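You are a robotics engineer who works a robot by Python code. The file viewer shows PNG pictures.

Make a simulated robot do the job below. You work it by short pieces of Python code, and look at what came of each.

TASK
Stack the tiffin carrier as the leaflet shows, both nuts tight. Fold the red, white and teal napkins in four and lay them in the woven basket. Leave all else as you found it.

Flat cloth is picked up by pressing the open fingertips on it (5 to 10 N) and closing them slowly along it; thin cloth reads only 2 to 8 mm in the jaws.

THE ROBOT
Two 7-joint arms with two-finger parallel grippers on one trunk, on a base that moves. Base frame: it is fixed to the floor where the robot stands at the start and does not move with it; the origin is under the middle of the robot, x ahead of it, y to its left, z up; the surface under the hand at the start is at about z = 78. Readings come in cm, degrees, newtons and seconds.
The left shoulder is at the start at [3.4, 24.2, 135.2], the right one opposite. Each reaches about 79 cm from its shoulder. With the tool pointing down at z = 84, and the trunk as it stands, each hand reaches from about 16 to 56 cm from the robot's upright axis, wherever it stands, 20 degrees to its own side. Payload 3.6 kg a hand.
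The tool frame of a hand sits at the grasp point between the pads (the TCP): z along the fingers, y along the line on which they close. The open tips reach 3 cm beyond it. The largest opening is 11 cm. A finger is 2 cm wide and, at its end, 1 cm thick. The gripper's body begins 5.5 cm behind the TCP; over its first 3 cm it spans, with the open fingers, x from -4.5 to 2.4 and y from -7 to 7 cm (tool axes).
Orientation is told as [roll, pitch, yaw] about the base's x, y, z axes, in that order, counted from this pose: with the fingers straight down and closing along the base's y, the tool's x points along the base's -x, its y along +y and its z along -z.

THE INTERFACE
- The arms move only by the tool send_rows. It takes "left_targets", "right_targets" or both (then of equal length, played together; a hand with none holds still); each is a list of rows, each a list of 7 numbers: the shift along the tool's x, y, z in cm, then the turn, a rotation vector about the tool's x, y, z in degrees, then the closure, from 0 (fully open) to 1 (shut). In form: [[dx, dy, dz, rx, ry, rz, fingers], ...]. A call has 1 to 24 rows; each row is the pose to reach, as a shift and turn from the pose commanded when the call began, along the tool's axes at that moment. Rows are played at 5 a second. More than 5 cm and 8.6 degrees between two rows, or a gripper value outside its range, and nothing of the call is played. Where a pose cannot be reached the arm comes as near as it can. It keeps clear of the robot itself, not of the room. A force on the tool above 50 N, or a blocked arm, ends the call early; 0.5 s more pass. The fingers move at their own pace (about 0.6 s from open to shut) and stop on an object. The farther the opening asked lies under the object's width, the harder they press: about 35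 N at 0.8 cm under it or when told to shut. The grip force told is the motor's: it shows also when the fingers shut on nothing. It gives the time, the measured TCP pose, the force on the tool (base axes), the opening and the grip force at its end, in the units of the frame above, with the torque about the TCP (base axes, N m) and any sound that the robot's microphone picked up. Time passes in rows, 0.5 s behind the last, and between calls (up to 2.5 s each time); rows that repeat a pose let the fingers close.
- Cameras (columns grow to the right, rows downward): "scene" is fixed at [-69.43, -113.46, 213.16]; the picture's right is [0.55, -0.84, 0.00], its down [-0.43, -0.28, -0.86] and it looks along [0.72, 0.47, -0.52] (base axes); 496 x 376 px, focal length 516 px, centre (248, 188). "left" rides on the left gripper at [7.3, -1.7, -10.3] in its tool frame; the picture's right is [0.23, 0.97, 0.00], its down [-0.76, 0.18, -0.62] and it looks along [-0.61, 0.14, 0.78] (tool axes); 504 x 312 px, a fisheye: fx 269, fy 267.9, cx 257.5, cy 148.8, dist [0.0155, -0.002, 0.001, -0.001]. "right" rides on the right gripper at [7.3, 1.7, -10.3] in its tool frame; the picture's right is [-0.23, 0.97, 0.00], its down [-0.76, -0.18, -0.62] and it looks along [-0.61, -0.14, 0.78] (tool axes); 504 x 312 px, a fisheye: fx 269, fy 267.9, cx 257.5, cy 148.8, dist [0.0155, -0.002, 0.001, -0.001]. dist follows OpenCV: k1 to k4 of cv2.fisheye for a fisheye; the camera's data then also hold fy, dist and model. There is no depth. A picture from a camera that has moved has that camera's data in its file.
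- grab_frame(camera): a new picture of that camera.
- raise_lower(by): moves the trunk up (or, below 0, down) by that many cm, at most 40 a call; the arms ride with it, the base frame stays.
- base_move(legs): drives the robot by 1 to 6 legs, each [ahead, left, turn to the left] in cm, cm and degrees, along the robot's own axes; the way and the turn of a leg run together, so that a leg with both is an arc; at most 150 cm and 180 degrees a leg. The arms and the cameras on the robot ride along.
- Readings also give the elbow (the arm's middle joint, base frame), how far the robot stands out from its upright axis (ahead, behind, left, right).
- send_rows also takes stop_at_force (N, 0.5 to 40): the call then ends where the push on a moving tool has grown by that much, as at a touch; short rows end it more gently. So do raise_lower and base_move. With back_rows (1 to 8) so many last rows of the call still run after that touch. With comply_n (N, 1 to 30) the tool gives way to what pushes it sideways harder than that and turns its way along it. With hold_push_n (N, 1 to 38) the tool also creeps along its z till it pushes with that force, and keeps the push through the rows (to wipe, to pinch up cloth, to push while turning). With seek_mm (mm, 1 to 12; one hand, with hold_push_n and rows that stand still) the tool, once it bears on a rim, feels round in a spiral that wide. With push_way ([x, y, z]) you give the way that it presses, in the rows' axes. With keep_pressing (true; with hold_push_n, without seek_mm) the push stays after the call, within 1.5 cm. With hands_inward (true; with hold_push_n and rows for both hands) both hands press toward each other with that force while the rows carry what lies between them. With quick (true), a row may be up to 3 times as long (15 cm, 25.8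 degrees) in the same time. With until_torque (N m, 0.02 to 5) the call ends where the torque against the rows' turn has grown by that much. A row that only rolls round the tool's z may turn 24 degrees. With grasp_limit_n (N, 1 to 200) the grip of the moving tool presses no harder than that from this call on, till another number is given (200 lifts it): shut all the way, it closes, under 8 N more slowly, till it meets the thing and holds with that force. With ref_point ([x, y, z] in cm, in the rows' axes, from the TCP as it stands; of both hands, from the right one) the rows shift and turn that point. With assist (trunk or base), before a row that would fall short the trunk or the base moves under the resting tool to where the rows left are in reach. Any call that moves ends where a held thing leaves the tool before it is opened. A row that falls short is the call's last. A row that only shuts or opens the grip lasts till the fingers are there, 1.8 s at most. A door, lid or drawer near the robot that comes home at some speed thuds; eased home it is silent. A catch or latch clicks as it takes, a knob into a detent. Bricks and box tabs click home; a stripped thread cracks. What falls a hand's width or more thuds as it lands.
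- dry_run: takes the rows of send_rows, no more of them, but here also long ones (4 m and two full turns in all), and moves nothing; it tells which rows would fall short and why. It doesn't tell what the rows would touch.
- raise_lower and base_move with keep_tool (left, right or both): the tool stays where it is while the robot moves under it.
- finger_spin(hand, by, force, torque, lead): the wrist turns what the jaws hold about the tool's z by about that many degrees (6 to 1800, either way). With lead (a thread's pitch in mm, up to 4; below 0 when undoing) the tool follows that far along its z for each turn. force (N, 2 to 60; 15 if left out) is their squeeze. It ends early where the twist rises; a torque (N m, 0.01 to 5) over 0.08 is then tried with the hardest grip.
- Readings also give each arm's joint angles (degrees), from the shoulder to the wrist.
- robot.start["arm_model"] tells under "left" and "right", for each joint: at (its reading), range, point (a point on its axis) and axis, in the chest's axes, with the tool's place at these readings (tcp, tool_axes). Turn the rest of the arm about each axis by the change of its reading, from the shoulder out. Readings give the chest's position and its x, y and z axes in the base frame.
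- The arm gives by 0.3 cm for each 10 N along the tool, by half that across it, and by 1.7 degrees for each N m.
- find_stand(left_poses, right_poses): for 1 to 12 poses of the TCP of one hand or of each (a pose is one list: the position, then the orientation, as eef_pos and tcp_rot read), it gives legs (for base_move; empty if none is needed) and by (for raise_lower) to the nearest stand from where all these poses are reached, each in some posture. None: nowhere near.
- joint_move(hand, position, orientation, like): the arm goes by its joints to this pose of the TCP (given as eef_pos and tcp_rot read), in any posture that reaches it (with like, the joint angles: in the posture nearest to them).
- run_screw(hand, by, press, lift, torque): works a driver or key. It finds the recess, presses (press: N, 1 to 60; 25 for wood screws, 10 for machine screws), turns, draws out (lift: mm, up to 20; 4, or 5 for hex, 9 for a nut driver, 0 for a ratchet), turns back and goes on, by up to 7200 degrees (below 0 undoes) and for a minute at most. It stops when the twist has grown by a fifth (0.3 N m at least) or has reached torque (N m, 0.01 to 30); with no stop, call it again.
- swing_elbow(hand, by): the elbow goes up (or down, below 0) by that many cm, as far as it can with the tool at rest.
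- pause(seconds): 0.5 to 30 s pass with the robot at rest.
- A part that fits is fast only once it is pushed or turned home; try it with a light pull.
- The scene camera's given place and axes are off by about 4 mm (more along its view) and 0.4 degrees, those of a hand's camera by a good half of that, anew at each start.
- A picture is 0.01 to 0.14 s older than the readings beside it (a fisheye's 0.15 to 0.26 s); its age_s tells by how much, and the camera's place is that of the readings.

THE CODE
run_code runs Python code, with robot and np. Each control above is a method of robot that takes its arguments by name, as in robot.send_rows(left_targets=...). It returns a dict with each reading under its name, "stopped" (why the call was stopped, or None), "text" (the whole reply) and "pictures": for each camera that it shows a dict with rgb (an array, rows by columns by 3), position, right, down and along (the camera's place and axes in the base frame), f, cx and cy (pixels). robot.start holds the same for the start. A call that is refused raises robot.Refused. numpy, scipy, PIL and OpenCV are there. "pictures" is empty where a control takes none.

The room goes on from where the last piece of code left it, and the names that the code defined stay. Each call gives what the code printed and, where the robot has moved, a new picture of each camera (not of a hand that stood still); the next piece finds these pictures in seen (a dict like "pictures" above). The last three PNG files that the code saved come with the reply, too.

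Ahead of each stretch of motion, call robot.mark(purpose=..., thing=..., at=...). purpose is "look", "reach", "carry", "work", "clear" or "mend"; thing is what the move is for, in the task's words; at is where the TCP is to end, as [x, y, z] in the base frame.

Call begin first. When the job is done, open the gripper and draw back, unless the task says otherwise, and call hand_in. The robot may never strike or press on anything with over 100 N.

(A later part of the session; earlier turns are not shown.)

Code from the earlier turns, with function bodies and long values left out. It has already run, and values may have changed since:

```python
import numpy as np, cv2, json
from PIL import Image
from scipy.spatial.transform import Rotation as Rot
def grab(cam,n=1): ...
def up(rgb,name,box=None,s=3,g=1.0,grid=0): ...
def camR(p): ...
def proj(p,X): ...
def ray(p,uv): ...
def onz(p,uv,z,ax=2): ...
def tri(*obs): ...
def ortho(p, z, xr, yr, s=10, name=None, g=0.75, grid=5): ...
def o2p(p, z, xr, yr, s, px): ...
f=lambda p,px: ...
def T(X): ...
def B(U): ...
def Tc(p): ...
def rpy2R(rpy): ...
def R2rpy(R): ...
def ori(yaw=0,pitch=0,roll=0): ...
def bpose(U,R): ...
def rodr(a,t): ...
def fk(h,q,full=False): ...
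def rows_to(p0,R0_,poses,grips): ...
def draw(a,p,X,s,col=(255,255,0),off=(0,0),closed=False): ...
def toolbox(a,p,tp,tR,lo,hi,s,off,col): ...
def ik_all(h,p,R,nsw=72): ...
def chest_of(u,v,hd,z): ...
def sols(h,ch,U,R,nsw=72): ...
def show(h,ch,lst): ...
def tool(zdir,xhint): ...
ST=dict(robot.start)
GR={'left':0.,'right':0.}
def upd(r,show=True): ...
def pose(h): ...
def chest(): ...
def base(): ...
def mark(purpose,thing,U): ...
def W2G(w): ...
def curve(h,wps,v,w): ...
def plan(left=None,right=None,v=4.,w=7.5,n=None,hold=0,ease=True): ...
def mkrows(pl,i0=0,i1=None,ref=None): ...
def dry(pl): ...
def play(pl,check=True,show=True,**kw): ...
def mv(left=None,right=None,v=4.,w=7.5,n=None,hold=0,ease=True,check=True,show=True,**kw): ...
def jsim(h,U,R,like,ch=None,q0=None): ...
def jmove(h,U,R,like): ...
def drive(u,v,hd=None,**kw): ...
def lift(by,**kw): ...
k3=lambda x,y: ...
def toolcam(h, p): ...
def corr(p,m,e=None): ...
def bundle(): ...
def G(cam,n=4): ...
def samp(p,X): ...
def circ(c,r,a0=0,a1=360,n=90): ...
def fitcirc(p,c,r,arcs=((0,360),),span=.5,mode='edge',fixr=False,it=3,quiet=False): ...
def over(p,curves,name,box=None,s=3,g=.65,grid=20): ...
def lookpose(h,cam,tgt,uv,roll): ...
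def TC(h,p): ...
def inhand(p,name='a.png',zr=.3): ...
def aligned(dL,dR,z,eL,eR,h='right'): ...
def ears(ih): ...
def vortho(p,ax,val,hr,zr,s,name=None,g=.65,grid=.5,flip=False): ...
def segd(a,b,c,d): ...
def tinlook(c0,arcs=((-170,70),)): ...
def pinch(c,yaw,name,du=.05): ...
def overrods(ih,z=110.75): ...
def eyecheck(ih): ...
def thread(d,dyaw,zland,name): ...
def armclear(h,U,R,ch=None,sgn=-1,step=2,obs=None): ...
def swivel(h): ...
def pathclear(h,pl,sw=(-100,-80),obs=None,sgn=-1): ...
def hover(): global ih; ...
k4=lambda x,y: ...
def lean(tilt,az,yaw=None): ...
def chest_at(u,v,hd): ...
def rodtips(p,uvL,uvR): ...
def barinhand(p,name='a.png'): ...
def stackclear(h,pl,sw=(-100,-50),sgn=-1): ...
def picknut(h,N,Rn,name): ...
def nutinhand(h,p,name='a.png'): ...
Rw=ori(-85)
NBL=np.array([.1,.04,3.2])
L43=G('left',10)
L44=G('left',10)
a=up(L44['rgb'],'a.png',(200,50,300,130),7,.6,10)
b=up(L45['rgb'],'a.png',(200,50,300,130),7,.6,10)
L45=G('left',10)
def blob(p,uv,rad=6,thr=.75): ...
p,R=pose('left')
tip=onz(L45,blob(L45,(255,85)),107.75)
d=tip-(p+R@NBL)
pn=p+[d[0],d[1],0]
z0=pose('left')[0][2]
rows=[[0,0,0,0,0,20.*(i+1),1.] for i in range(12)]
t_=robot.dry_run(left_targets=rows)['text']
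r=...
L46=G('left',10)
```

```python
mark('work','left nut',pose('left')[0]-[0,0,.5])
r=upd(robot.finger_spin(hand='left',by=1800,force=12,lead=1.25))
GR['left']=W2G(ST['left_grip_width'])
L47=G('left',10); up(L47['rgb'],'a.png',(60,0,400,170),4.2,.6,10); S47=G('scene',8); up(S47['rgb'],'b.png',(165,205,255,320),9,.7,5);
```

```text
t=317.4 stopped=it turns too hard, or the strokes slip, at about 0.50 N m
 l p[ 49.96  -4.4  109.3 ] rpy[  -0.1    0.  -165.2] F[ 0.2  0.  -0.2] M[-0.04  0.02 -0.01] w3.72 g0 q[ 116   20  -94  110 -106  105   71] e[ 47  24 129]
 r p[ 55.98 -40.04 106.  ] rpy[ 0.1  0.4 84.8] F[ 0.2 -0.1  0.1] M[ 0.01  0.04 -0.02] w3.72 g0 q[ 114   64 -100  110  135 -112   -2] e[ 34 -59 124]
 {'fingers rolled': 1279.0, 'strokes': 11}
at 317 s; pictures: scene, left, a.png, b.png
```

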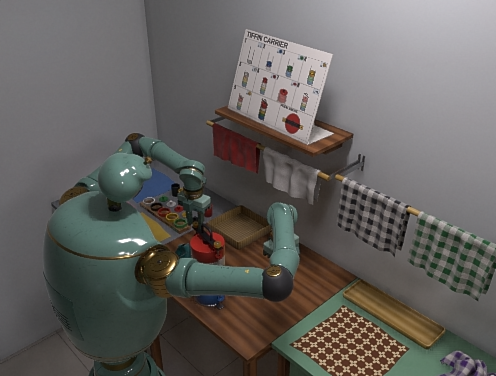

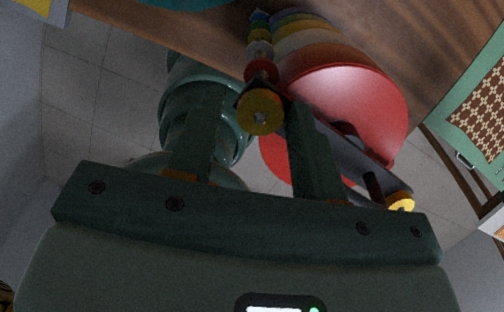

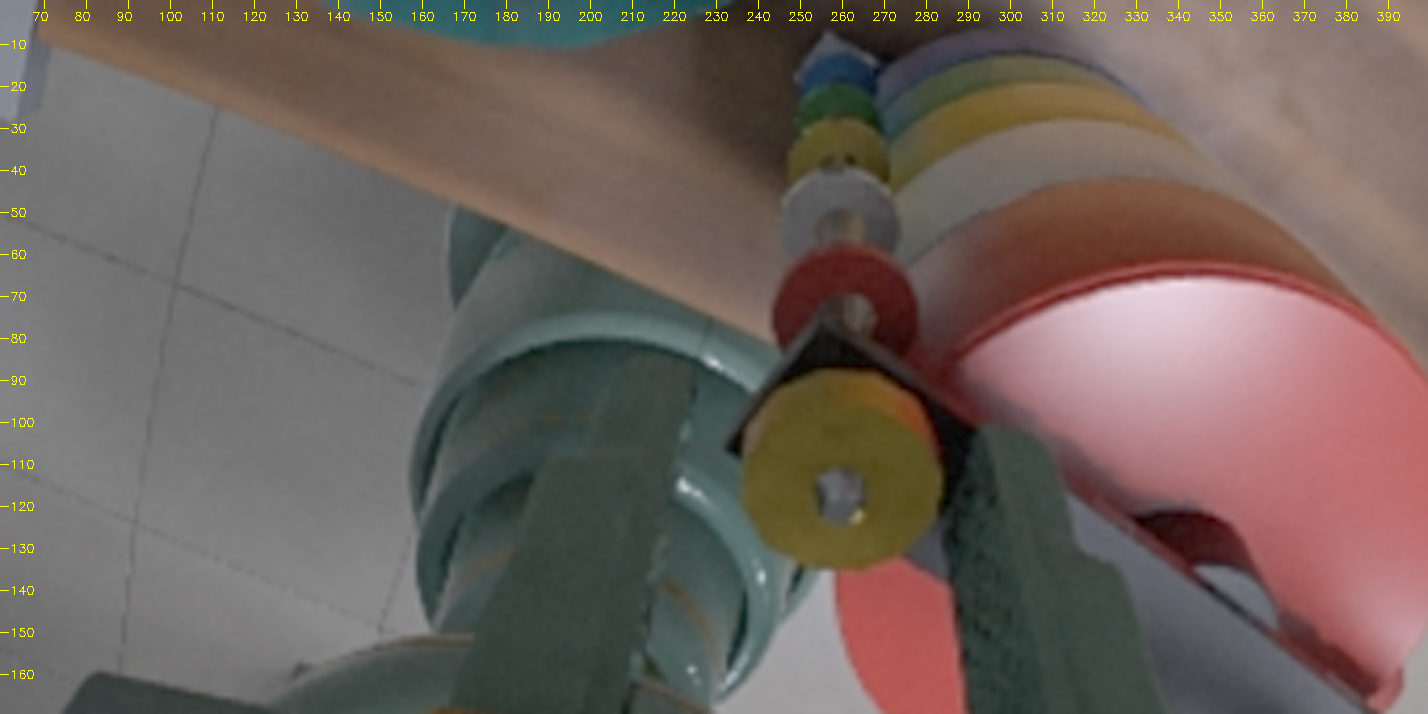

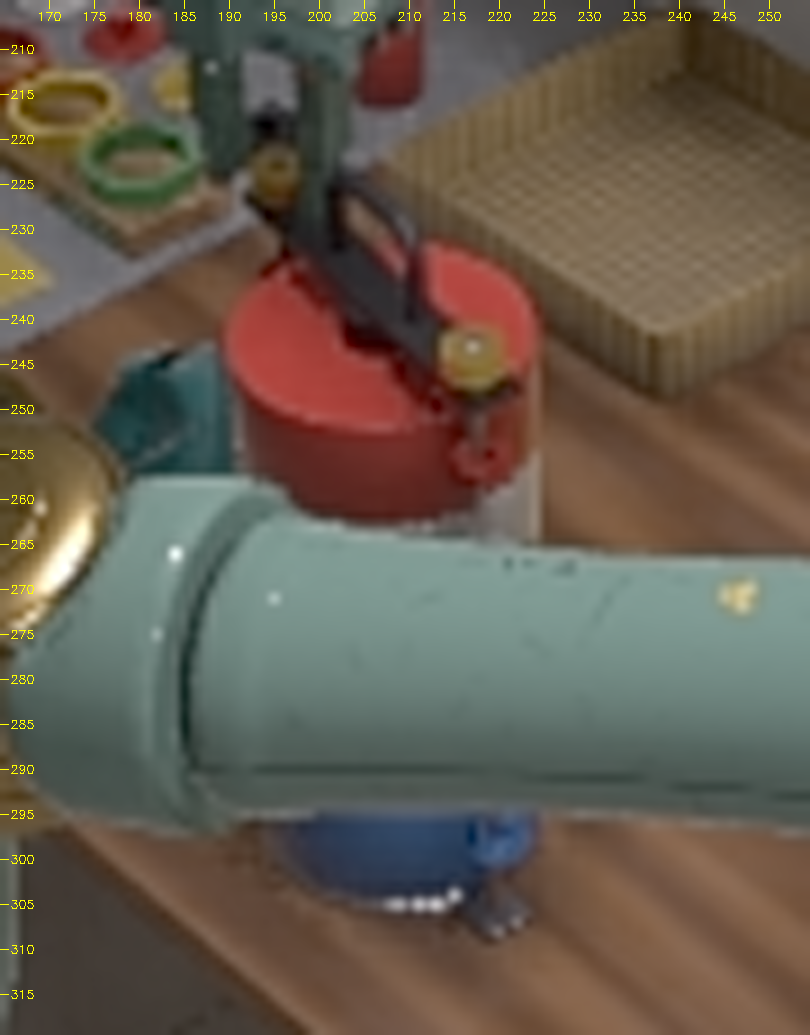

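```python
def side(h,phi,az=55.,up_=False,extra=0.):
    """side grip; phi: turn about v (0 at the rail, 90 lying); az: how far the fingers point inward"""
    s=1 if h=='right' else -1
    R=lean(90,s*az,s*az+(180 if up_ else 0))
    return rodr(np.array([0,0,1.]),np.radians(-s*extra))@rodr(np.array([0,1.,0]),np.radians(phi))@R
print(side('right',0),side('right',90,45))
ch=chest()
for up_ in(False,True):
    print('camera up' if up_ else 'camera down')
    show('right',ch,[('pre',[72,-12.5,116.5],side('right',0,55,up_)),('red',[77,-4,116.5],side('right',0,55,up_)),('white',[77,-33,116.5],side('right',0,55,up_)),('pull',[66,-27,110],side('right',60,50,up_)),('mid',[75,-27,93],side('right',75,50,up_,20)),('end',[62,-27,81.5],side('right',90,45,up_))])
    show('left',ch,[('pre',[72,30,116.5],side('left',0,55,up_)),('red',[77,21,116.5],side('left',0,55,up_)),('white',[77,-7.5,116.5],side('left',0,55,up_)),('pull',[66,-1,110],side('left',60,50,up_)),('mid',[75,-1,93],side('left',75,50,up_,20)),('end',[62,-1,81.5],side('left',90,45,up_))])
```

```text
[[-0.   -0.82  0.57]
 [-0.    0.57  0.82]
 [-1.   -0.   -0.  ]] [[-1.   -0.   -0.  ]
 [-0.    0.71  0.71]
 [-0.    0.71 -0.71]]
camera down
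pre       | n30 m 45 q[ 88  42 -83  99  38  -3  47] e[ 43 -51 116] | n34 m 45 q[ 98  42 -96  99 109   8 -24] e[ 43 -51 120]
red       | n30 m 47 q[ 90  24 -84  80  56  -2  27] e[ 48 -42 116] | n32 m 47 q[ 97  24 -94  80 104   6 -17] e[ 48 -42 119]
white     | n60 m 48 q[ 55  25  -1  76 116 -78 -30] e[ 41 -45 103] | n59 m 68 q[ 85  55 -76  76 -21  41  83] e[ 38 -56 116]
pull      | n32 m 44 q[ 58  46 -30 100 119 -85  47] e[ 37 -53 107] | n23 m 18 q[-48 127  43 100 -24  35 152] e[ 36 -56 130]
mid       | n43 m 58 q[ 56  35 -44  73 104 -65  43] e[ 39 -48 104] | n29 m 14 q[ 104   36 -133   73   -4   27  153] e[ 45 -49 121]
end       | n41 m 53 q[ 37  31 -30  75 111 -94  40] e[ 34 -47  97] | n41 m 19 q[  88   41 -125   75  -32   46  153] e[ 43 -51 114]
pre       | n48 m 43 q[  58   21   30   71  121 -118  -17] e[ 41  29 103] | n50 m 69 q[ 51  48  -8  71 -80  79  95] e[ 35  39 106]
red       | n61 m 46 q[ 57  25   4  71 118 -85 -31] e[ 41  30 103] | n61 m 69 q[ 64  46 -34  71 -65  58  98] e[ 38  38 109]
white     | n34 m 52 q[ 86  29 -78  83 111  -6 -28] e[ 46  29 115] | n34 m 53 q[ 93  30 -89  83  41   3  43] e[ 46  29 118]
pull      | n34 m 41 q[  55   19  -23  103   99 -101   64] e[ 42  25 101] | n26 m 18 q[  93   45  -82  103  -92   46 -154] e[ 42  36 118]
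mid       | n33 m 53 q[ 81  30 -91  74 108 -32  52] e[ 45  29 112] | n22 m 28 q[  81   30  -91   74  -88   32 -144] e[ 45  29 112]
end       | n33 m 52 q[ 53  29 -63  77 110 -66  44] e[ 39  29 101] | n19 m 11 q[  94   22 -136   77   -9   30  154] e[ 47  26 116]
camera up
pre       | n27 m 45 q[ 98  42 -96  99 -67  -8 -20] e[ 43 -51 120] | n30 m 45 q[  83   41  -76   99 -115    7   11] e[ 43 -50 114]
red       | n29 m 47 q[ 93  24 -89  80 -54  -2 -39] e[ 48 -42 117] | n25 m 46 q[  86   23  -78   80 -107    6    2] e[ 47 -42 115]
white     | n60 m 32 q[ 59  39 -23  76 132 -59 139] e[ 39 -51 106] | n59 m 68 q[ 85  55 -76  76 -21  41 -97] e[ 38 -56 116]
pull      | n30 m 44 q[  52   36  -16  100  116 -101 -126] e[ 38 -50 103] | n35 m 44 q[102  61 -94 100 -66  49  -3] e[ 36 -58 121]
mid       | n43 m 38 q[  47   20  -15   73   90  -87 -134] e[ 39 -42  99] | n40 m 66 q[ 76  43 -81  73 -77  43  10] e[ 41 -51 111]
end       | n40 m 37 q[  32   17   -8   75  102 -115 -135] e[ 33 -41  94] | n41 m 68 q[ 61  45 -78  75 -81  63 -10] e[ 38 -52 106]
pre       | n44 m 26 q[ 51  42   0  71 138 -85 145] e[ 36  37 105] | n45 m 69 q[ 51  48  -8  71 -80  79 -85] e[ 35  39 106]
red       | n61 m 31 q[ 58  36 -13  71 130 -71 141] e[ 39  34 106] | n61 m 69 q[ 64  46 -34  71 -65  58 -82] e[ 38  38 109]
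white     | n34 m 52 q[  97   30  -95   83 -107   -7   20] e[ 47  29 119] | n25 m 52 q[ 90  29 -84  83 -41   3 -58] e[ 46  29 116]
pull      | n32 m 41 q[  55   19  -23  103   99 -101 -116] e[ 42  25 101] | n32 m 41 q[  67   35  -45  103 -119   76   18] e[ 42  32 108]
mid       | n33 m 49 q[  65   27  -63   74   94  -51 -123] e[ 43  28 105] | n27 m 53 q[ 81  30 -91  74 -88  32  36] e[ 45  29 112]
end       | n33 m 41 q[  40   20  -38   77   99  -86 -131] e[36 25 96] | n31 m 55 q[ 66  32 -86  77 -84  51   9] e[ 42  31 105]
at 317 s; pictures: none, as the robot has not moved
```

```python
RLr=side('left',0,55,True); RRr=side('right',0,55,False)
preL=np.array([78.5,21.5,116.5])-11*RLr[:,2]; preR=np.array([78.5,-4.5,116.5])-11*RRr[:,2]; print(preL,preR)
pL,RL0=pose('left')
def slerp(Ra,Rb,t): return Ra@Rot.from_rotvec(Rot.from_matrix(Ra.T@Rb).as_rotvec()*t).as_matrix()
wl=[(pL+[0,0,4],None),([55,6,116],slerp(RL0,RLr,.25)),([64,24,117],slerp(RL0,RLr,.75)),(preL,RLr,W2G(3.5))]
pR,RR0=pose('right')
wr=[([62,-32,111],slerp(RR0,RRr,.55)),(preR,RRr,W2G(3.5))]
pl=plan(left=wl,right=wr,v=4,w=8); print(len(pl['left']))
stackclear('right',pl,(-110,-50),0); stackclear('left',pl,(30,110),0); print(dry(pl))
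```

```text
[ 72.19  30.51 116.5 ] [ 72.19 -13.51 116.5 ]
16
  arm/wrist/body: 24.4/22.7/17.4 25.2/24.0/17.9 26.1/24.9/17.8 26.8/25.5/17.5 27.1/25.8/17.1 27.1/25.8/16.6 26.9/25.5/16.0 26.4/25.0/15.5 25.7/24.2/15.0 24.5/23.0/14.2 22.9/21.3/12.7 20.8/19.3/11.7 18.4/17.0/11.4 15.8/14.6/11.5 13.2/12.5/11.6 12.1/11.7/11.7
  arm/wrist/body: 16.1/14.9/6.6 18.1/17.0/8.6 19.7/18.7/9.7 22.6/20.9/11.4 24.1/23.1/13.7 25.4/24.6/15.6 26.9/26.3/17.2 28.3/28.2/19.2 31.0/30.3/21.4 32.3/32.5/23.8 32.7/34.8/26.3 32.8/37.2/28.7 32.8/39.6/31.3 32.7/42.1/33.9 32.4/44.8/36.7 32.2/45.9/37.8
every row is in reach
at 317 s; pictures: scene
```

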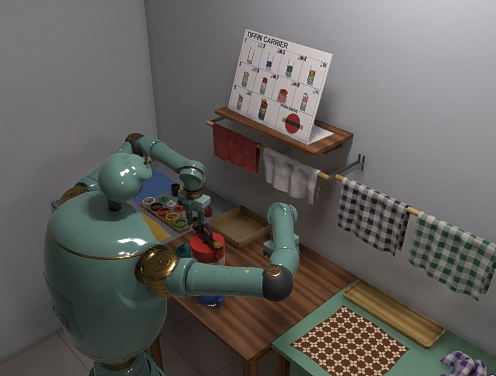

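```python
mark('reach','red napkin',preL)
r=play(pl,check=False)
def rest(t=.5): return upd(robot.pause(seconds=t),False)
rest()
Ra=G('right',10); La=G('left',10); Sa=G('scene',8)
up(Ra['rgb'],'a.png',s=3,g=.6,grid=20); up(La['rgb'],'b.png',s=3,g=.6,grid=20); up(Sa['rgb'],'c.png',(190,100,340,230),9,.7,10);
```

```text
t=321.0 stopped=None
 l p[ 72.11  30.57 116.53] rpy[-110.2   89.9   14.8] F[ 2.7 -0.9 -0.7] M[-0.08 -0.06 -0.25] w3.42 g0 q[  83   67  -74   70  -23   62 -107] e[ 32  44 117]
 r p[ 72.16 -13.53 116.5 ] rpy[-141.7  -89.8 -163.1] F[0.4 0.3 0.5] M[-0.01 -0.01  0.09] w3.72 g0 q[ 91  43 -86  99 115   1 -30] e[ 43 -51 117]
 {"left joints allow a turn about the tool's z of": [70.0, -300.0], "right joints allow a turn about the tool's z of": [250.0, -160.0]}
at 321 s; pictures: scene, right, left, a.png, b.png, c.png
```

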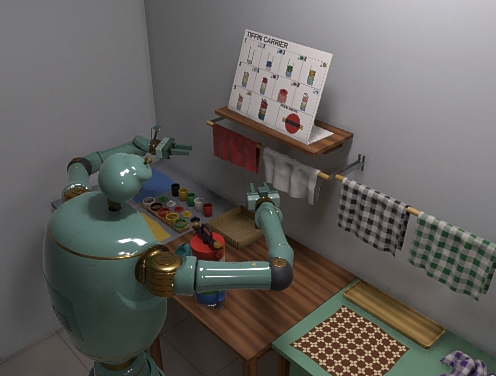

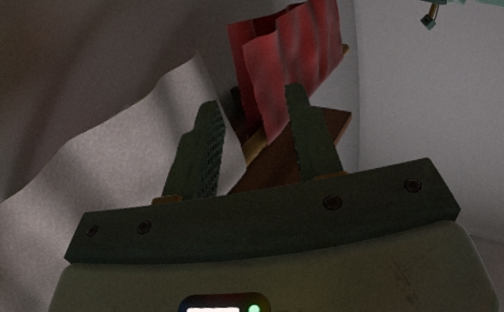

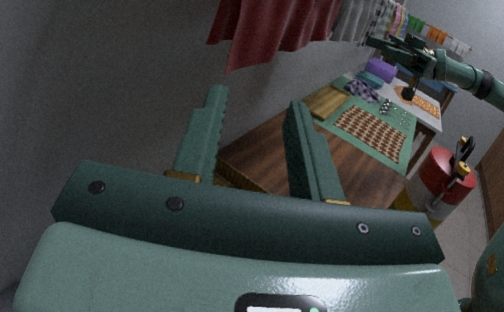

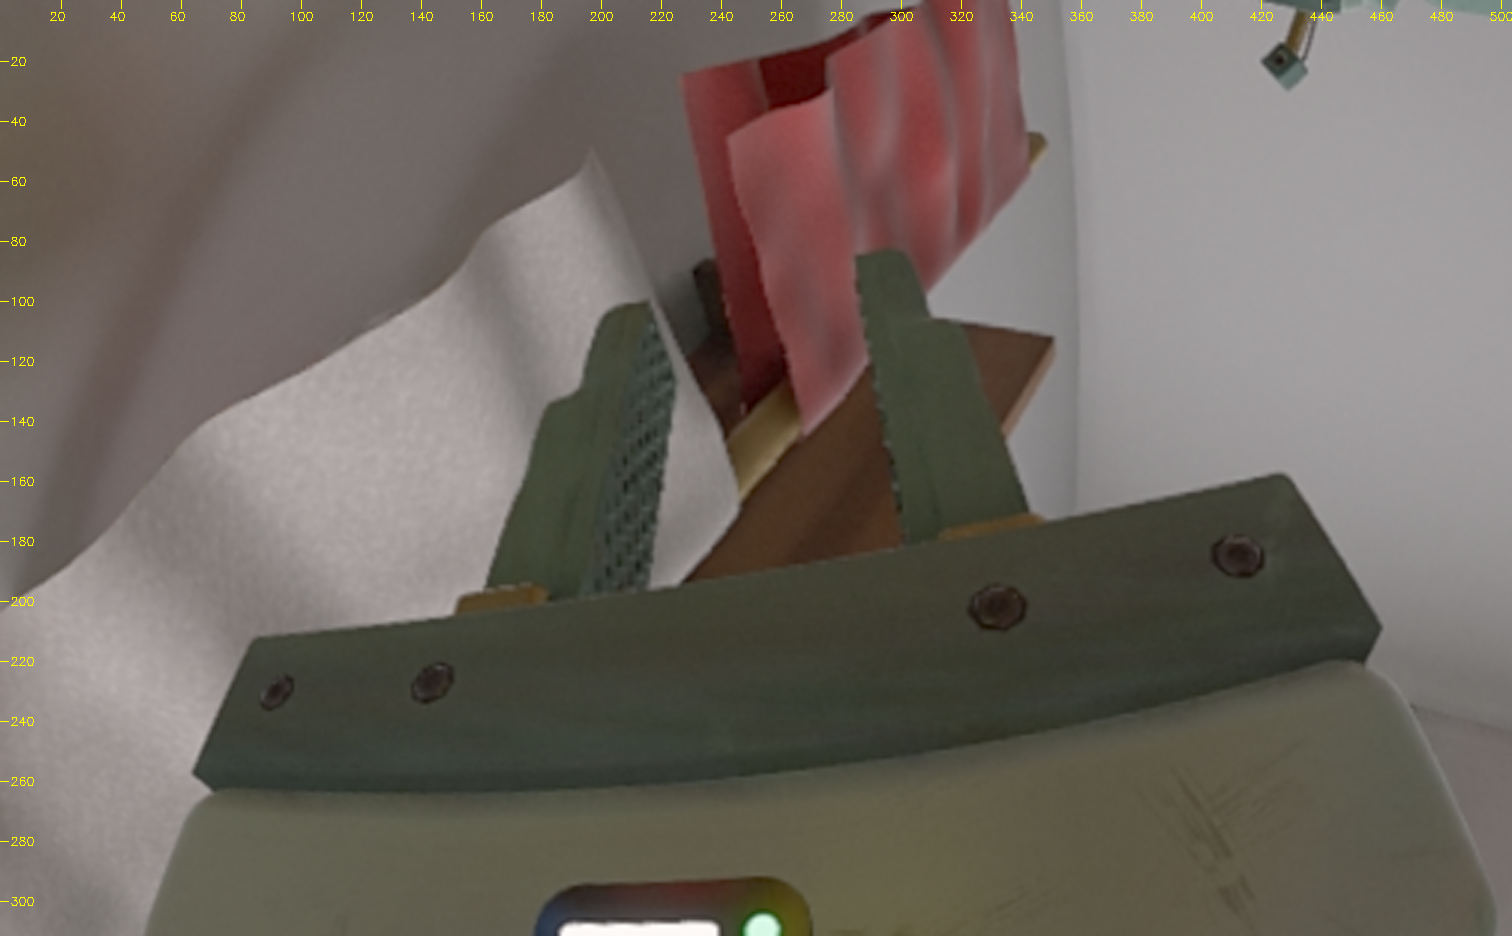

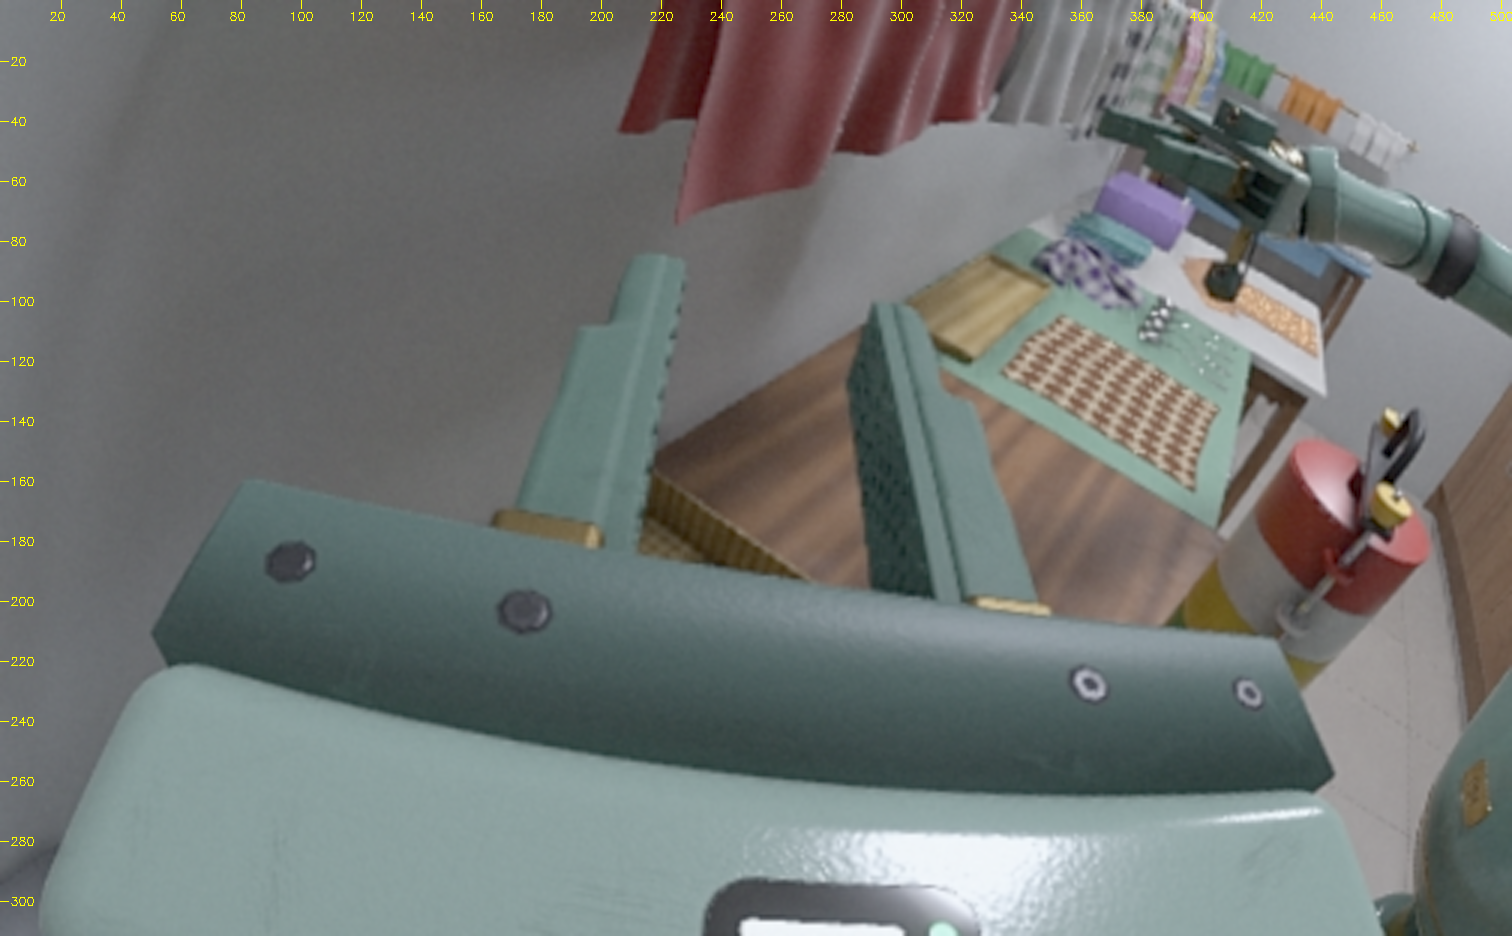

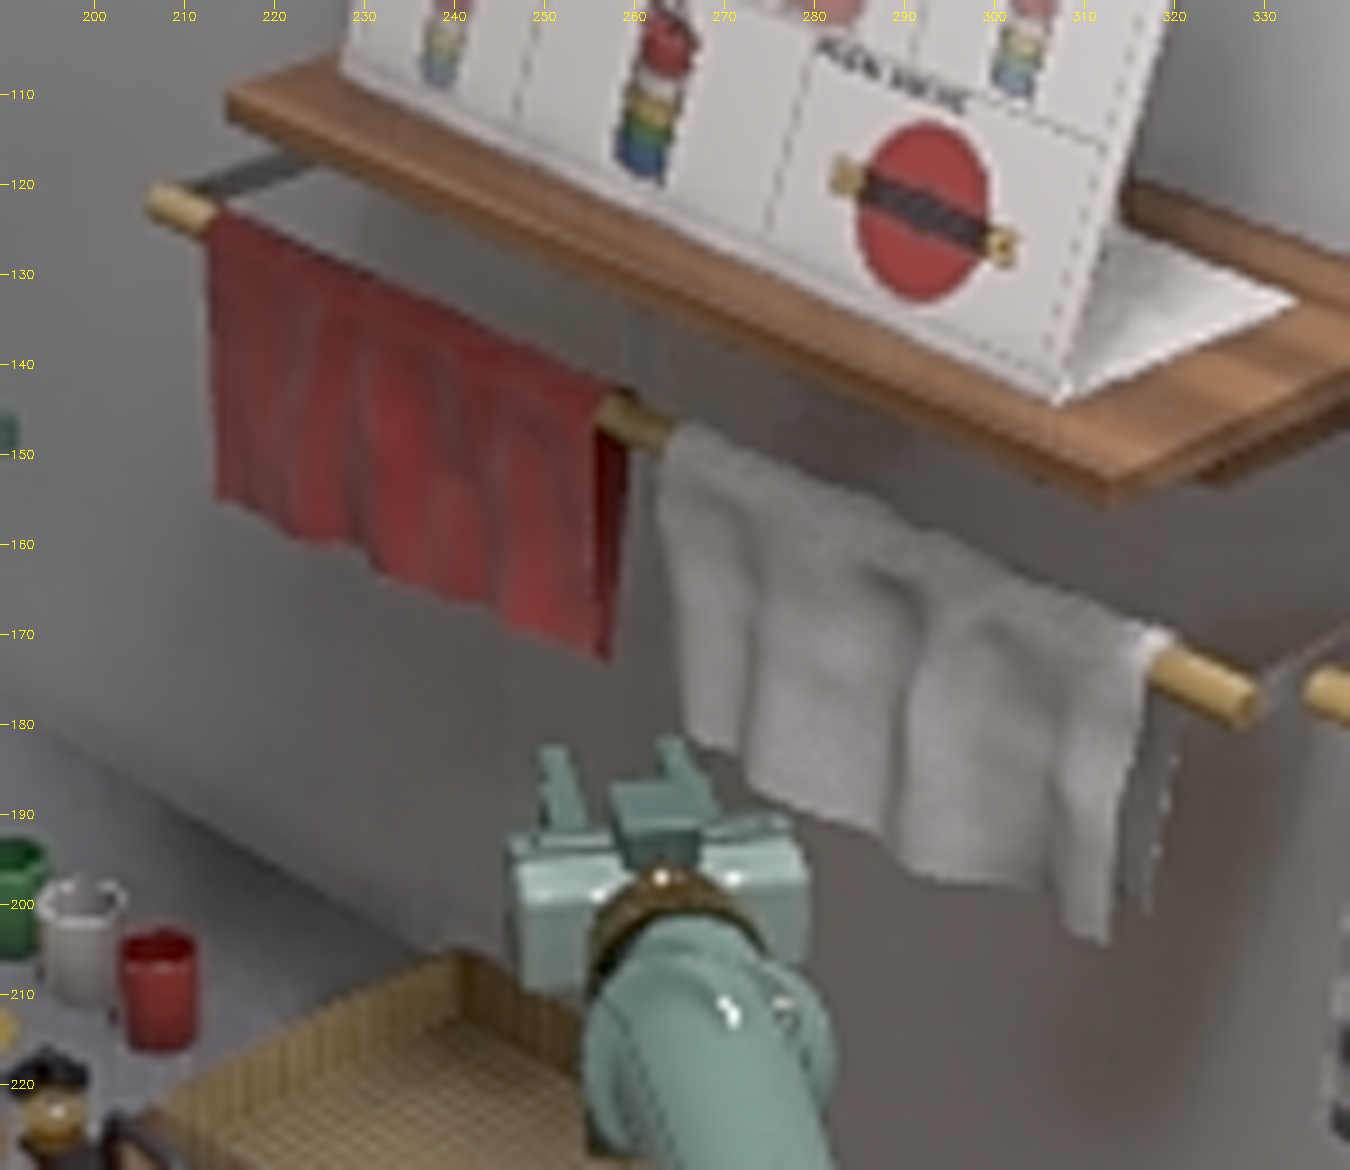

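```python
a=up(La['rgb'],'a.png',(300,10,380,60),14,.6,5); b=up(La['rgb'],'b.png',(380,0,490,110),8,.6,10)
print('FR',tri((Ra,(242,44.5)),(Sa,(255.3,171.5))),tri((Ra,(242,44.5)),(La,(326,39))))
print('BR',tri((Ra,(226.5,24)),(Sa,(257.3,173))))
print('FL',tri((La,(225,74)),(Sa,(213.5,155))))
for v_ in(21,22): print('BL',onz(La,(205,43.5),v_,1))
print('white FL',tri((Ra,(196.5,49)),(Sa,(265.8,181.5))),tri((Ra,(196.5,49)),(La,(330,40))))
print('rail end',tri((Ra,(345,47)),(Sa,(206.3,121.7))),'red top right',tri((Ra,(267,144)),(Sa,(256,143.5))))
print('shelf corner',tri((Ra,(350,112)),(Sa,(214.5,112.5))))
print('gripper tips',tri((La,(366,36)),(Sa,(264,181.8))),pose('right')[0]+pose('right')[1]@[-1,-2.3,3])
```

```text
FR (array([ 80.65,  -3.17, 115.67]), [[-1.7, 0.6], [-0.4, 0.0]]) (array([ 80.99,  -2.53, 115.76]), [[-0.2, -0.9], [0.3, -0.5]])
BR (array([ 82.67,  -2.22, 113.84]), [[-1.7, 0.5], [-0.4, 0.0]])
FL (array([ 80.99,  21.59, 113.84]), [[1.4, 3.9], [0.4, -0.8]])
BL [ 84.74  21.   115.88]
BL [ 83.83  22.   116.31]
white FL (array([ 80.36,  -8.79, 113.79]), [[-5.7, 1.4], [-1.1, -0.2]]) (array([ 81.76,  -7.16, 114.61]), [[0.8, 3.2], [-0.7, 1.3]])
rail end (array([ 81.66,  26.43, 126.78]), [[-0.0, 0.0], [-0.0, 0.0]]) red top right (array([ 81.08,  -3.01, 127.45]), [[-1.4, 0.5], [-0.4, 0.0]])
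shelf corner (array([ 78.05,  16.59, 134.87]), [[-0.0, 0.0], [-0.0, 0.0]])
gripper tips (array([ 76.57, -12.4 , 117.16]), [[0.8, 2.4], [0.6, -1.2]]) [ 75.76 -12.37 117.49]
at 321 s; pictures: a.png, b.png
```

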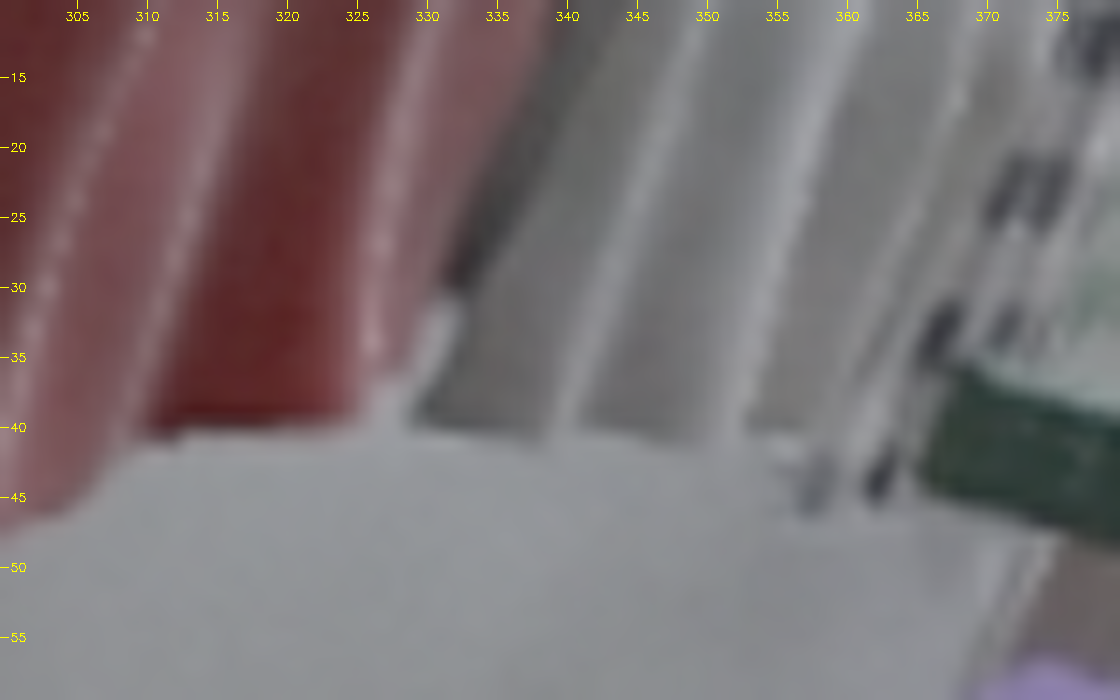

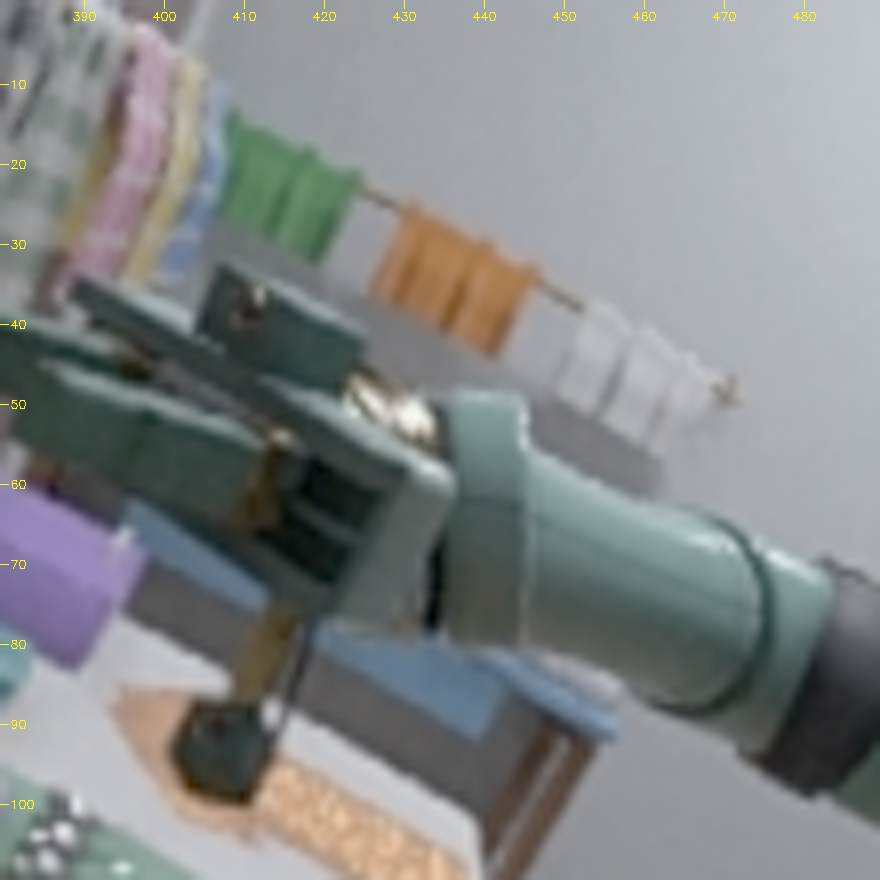

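```python
FR=np.array([80.8,-2.9,115.7]); FL=np.array([81.0,21.6,113.9])
RLr=side('left',0,58,True); RRr=side('right',0,58,False)
def rear(R): y=R[:,1]; return y*np.sign(y[0])
def entry(Cn,R,depth,w_,gap=.45): 
    """TCP for the rear pad passing gap behind the edge, tips depth past it"""
    return Cn+[0,0,1.1]+R[:,2]*(depth-3)+rear(R)*(gap-w_/2)
mark('reach','red napkin',entry(FL,RLr,2.5,3.4))
r=mv(left=[(entry(FL,RLr,-2.5,3.4),RLr)],right=[(entry(FR,RRr,-2.5,3.7),RRr)],v=3)
rest(); Rb=G('right',10); Lb=G('left',10)
up(Rb['rgb'],'a.png',(140,0,360,200),5,.6,grid=10); up(Lb['rgb'],'b.png',(140,0,360,200),5,.6,grid=10);
```

```text
code11:62: UserWarning: Gimbal lock detected. Setting third angle to zero since it is not possible to uniquely determine all angles.
  r=upd(robot.send_rows(**mkrows(pl,a,b,ref),**kw),show and b==N)
t=322.7 stopped=None
 l p[ 77.06  25.65 115.01] rpy[-122.2   90.     0. ] F[ 2.5 -0.4 -1. ] M[-0.12 -0.08 -0.27] w3.42 g0 q[  84   54  -74   58  -26   65 -108] e[ 38  40 116]
 r p[ 76.7   -6.8  116.73] rpy[ 21.9 -89.7  35.8] F[-0.   0.2  0.3] M[ 0.01 -0.02  0.04] w3.72 g0 q[ 84  27 -73  81 115 -12 -33] e[ 46 -44 114]
 {"left joints allow a turn about the tool's z of": [70.0, -310.0], "right joints allow a turn about the tool's z of": [250.0, -150.0]}
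at 323 s; pictures: scene, right, left, a.png, b.png
```

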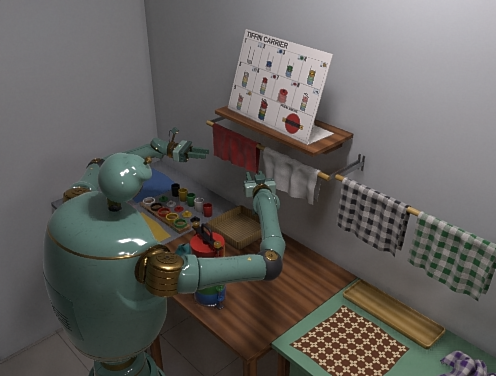

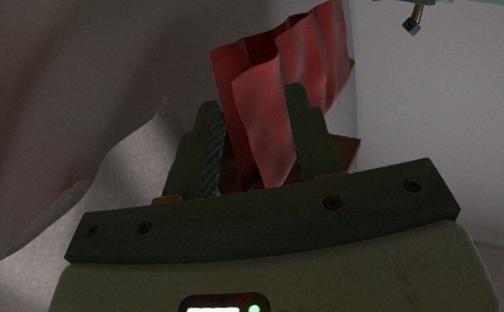

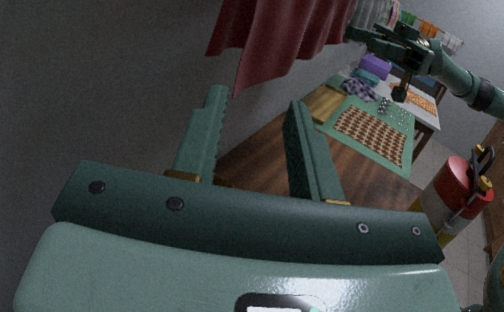

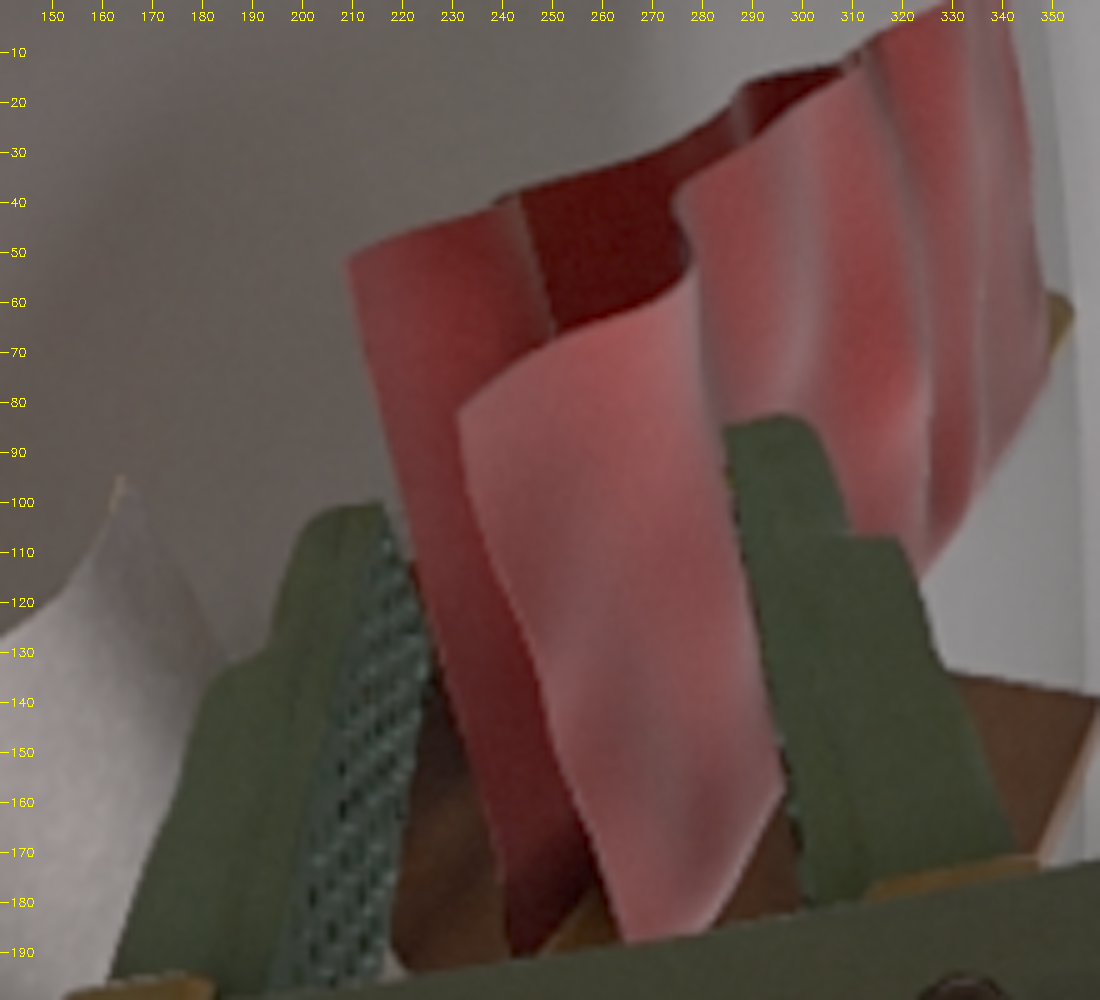

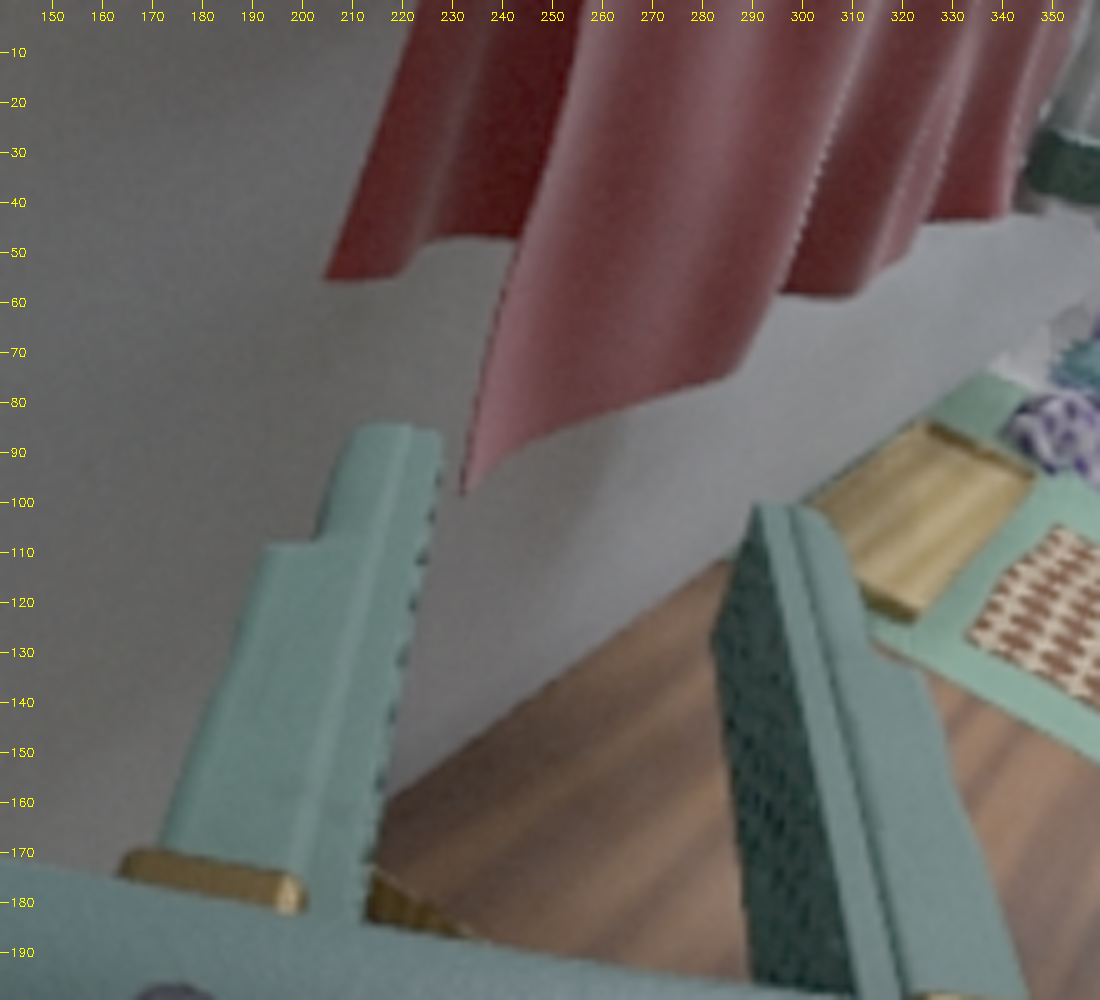

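```python
print(pose('left')[0],pose('right')[0],GR)
```

```text
[ 77.08  25.63 115.  ] [ 76.72  -6.81 116.71] {'left': 0.6818181818181819, 'right': 0.6818181818181819}
at 323 s; pictures: none, as the robot has not moved
```

```python
Rc=G('right',6);Lc=G('left',6);Sc=G('scene',6)
up(Rc['rgb'],'r.png',None,2,.7);up(Lc['rgb'],'l.png',None,2,.7);up(Sc['rgb'],'s.png',None,2,.8)
```

```text
at 323 s; pictures: r.png, l.png, s.png
```

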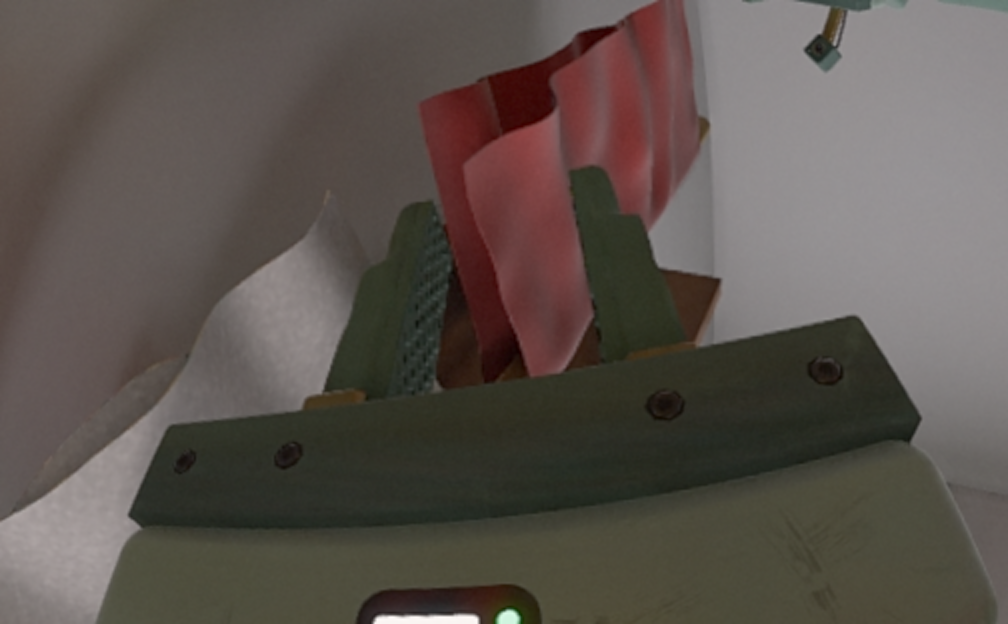

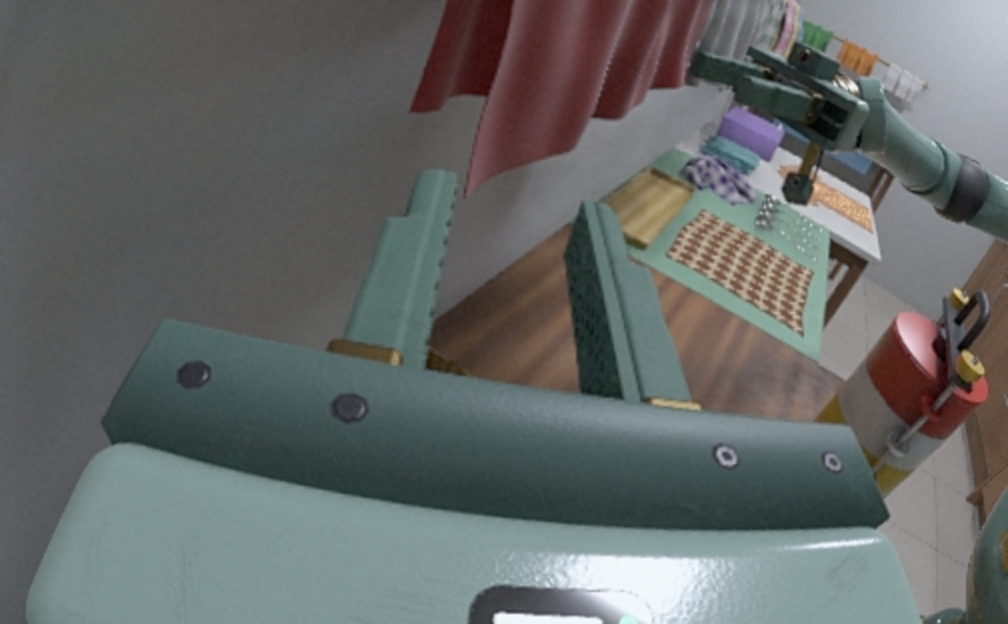

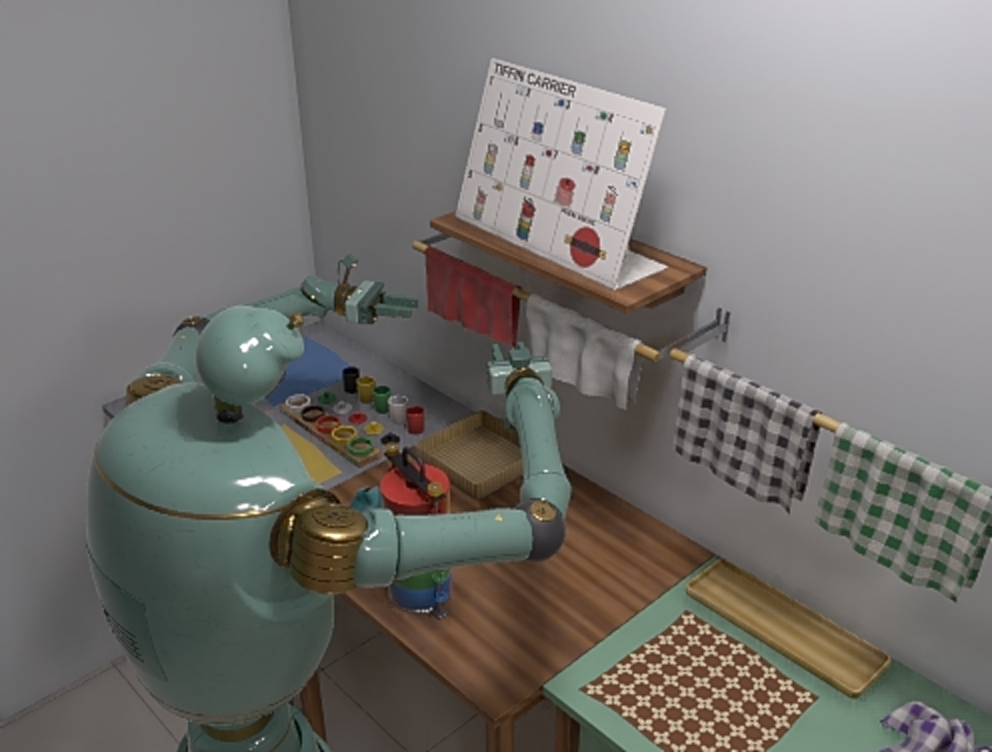

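```python
print('FR',tri((Ra,(242,44.5)),(Rc,(232,81))))
print('BR',tri((Ra,(226.5,24)),(Rc,(209.5,51))))
print('FL',tri((La,(225,74)),(Lc,(233,98))))
print('BL',tri((La,(205,43.5)),(Lc,(205,56))))
up(Rc['rgb'],'r.png',(160,0,370,200),5,.6,10);up(Lc['rgb'],'l.png',(170,0,380,200),5,.6,10);up(Ra['rgb'],'s.png',(160,0,370,200),5,.6,10)
```

```text
FR (array([ 80.01,  -3.56, 115.48]), [[0.7, 0.0], [-1.0, 0.0]])
BR (array([ 81.56,  -3.06, 113.63]), [[0.9, 0.3], [-1.3, -0.3]])
FL (array([ 80.82,  22.15, 114.43]), [[-0.1, 0.1], [0.1, -0.1]])
BL (array([ 82.47,  23.48, 116.95]), [[0.1, -0.0], [-0.1, 0.1]])
at 323 s; pictures: r.png, l.png, s.png
```

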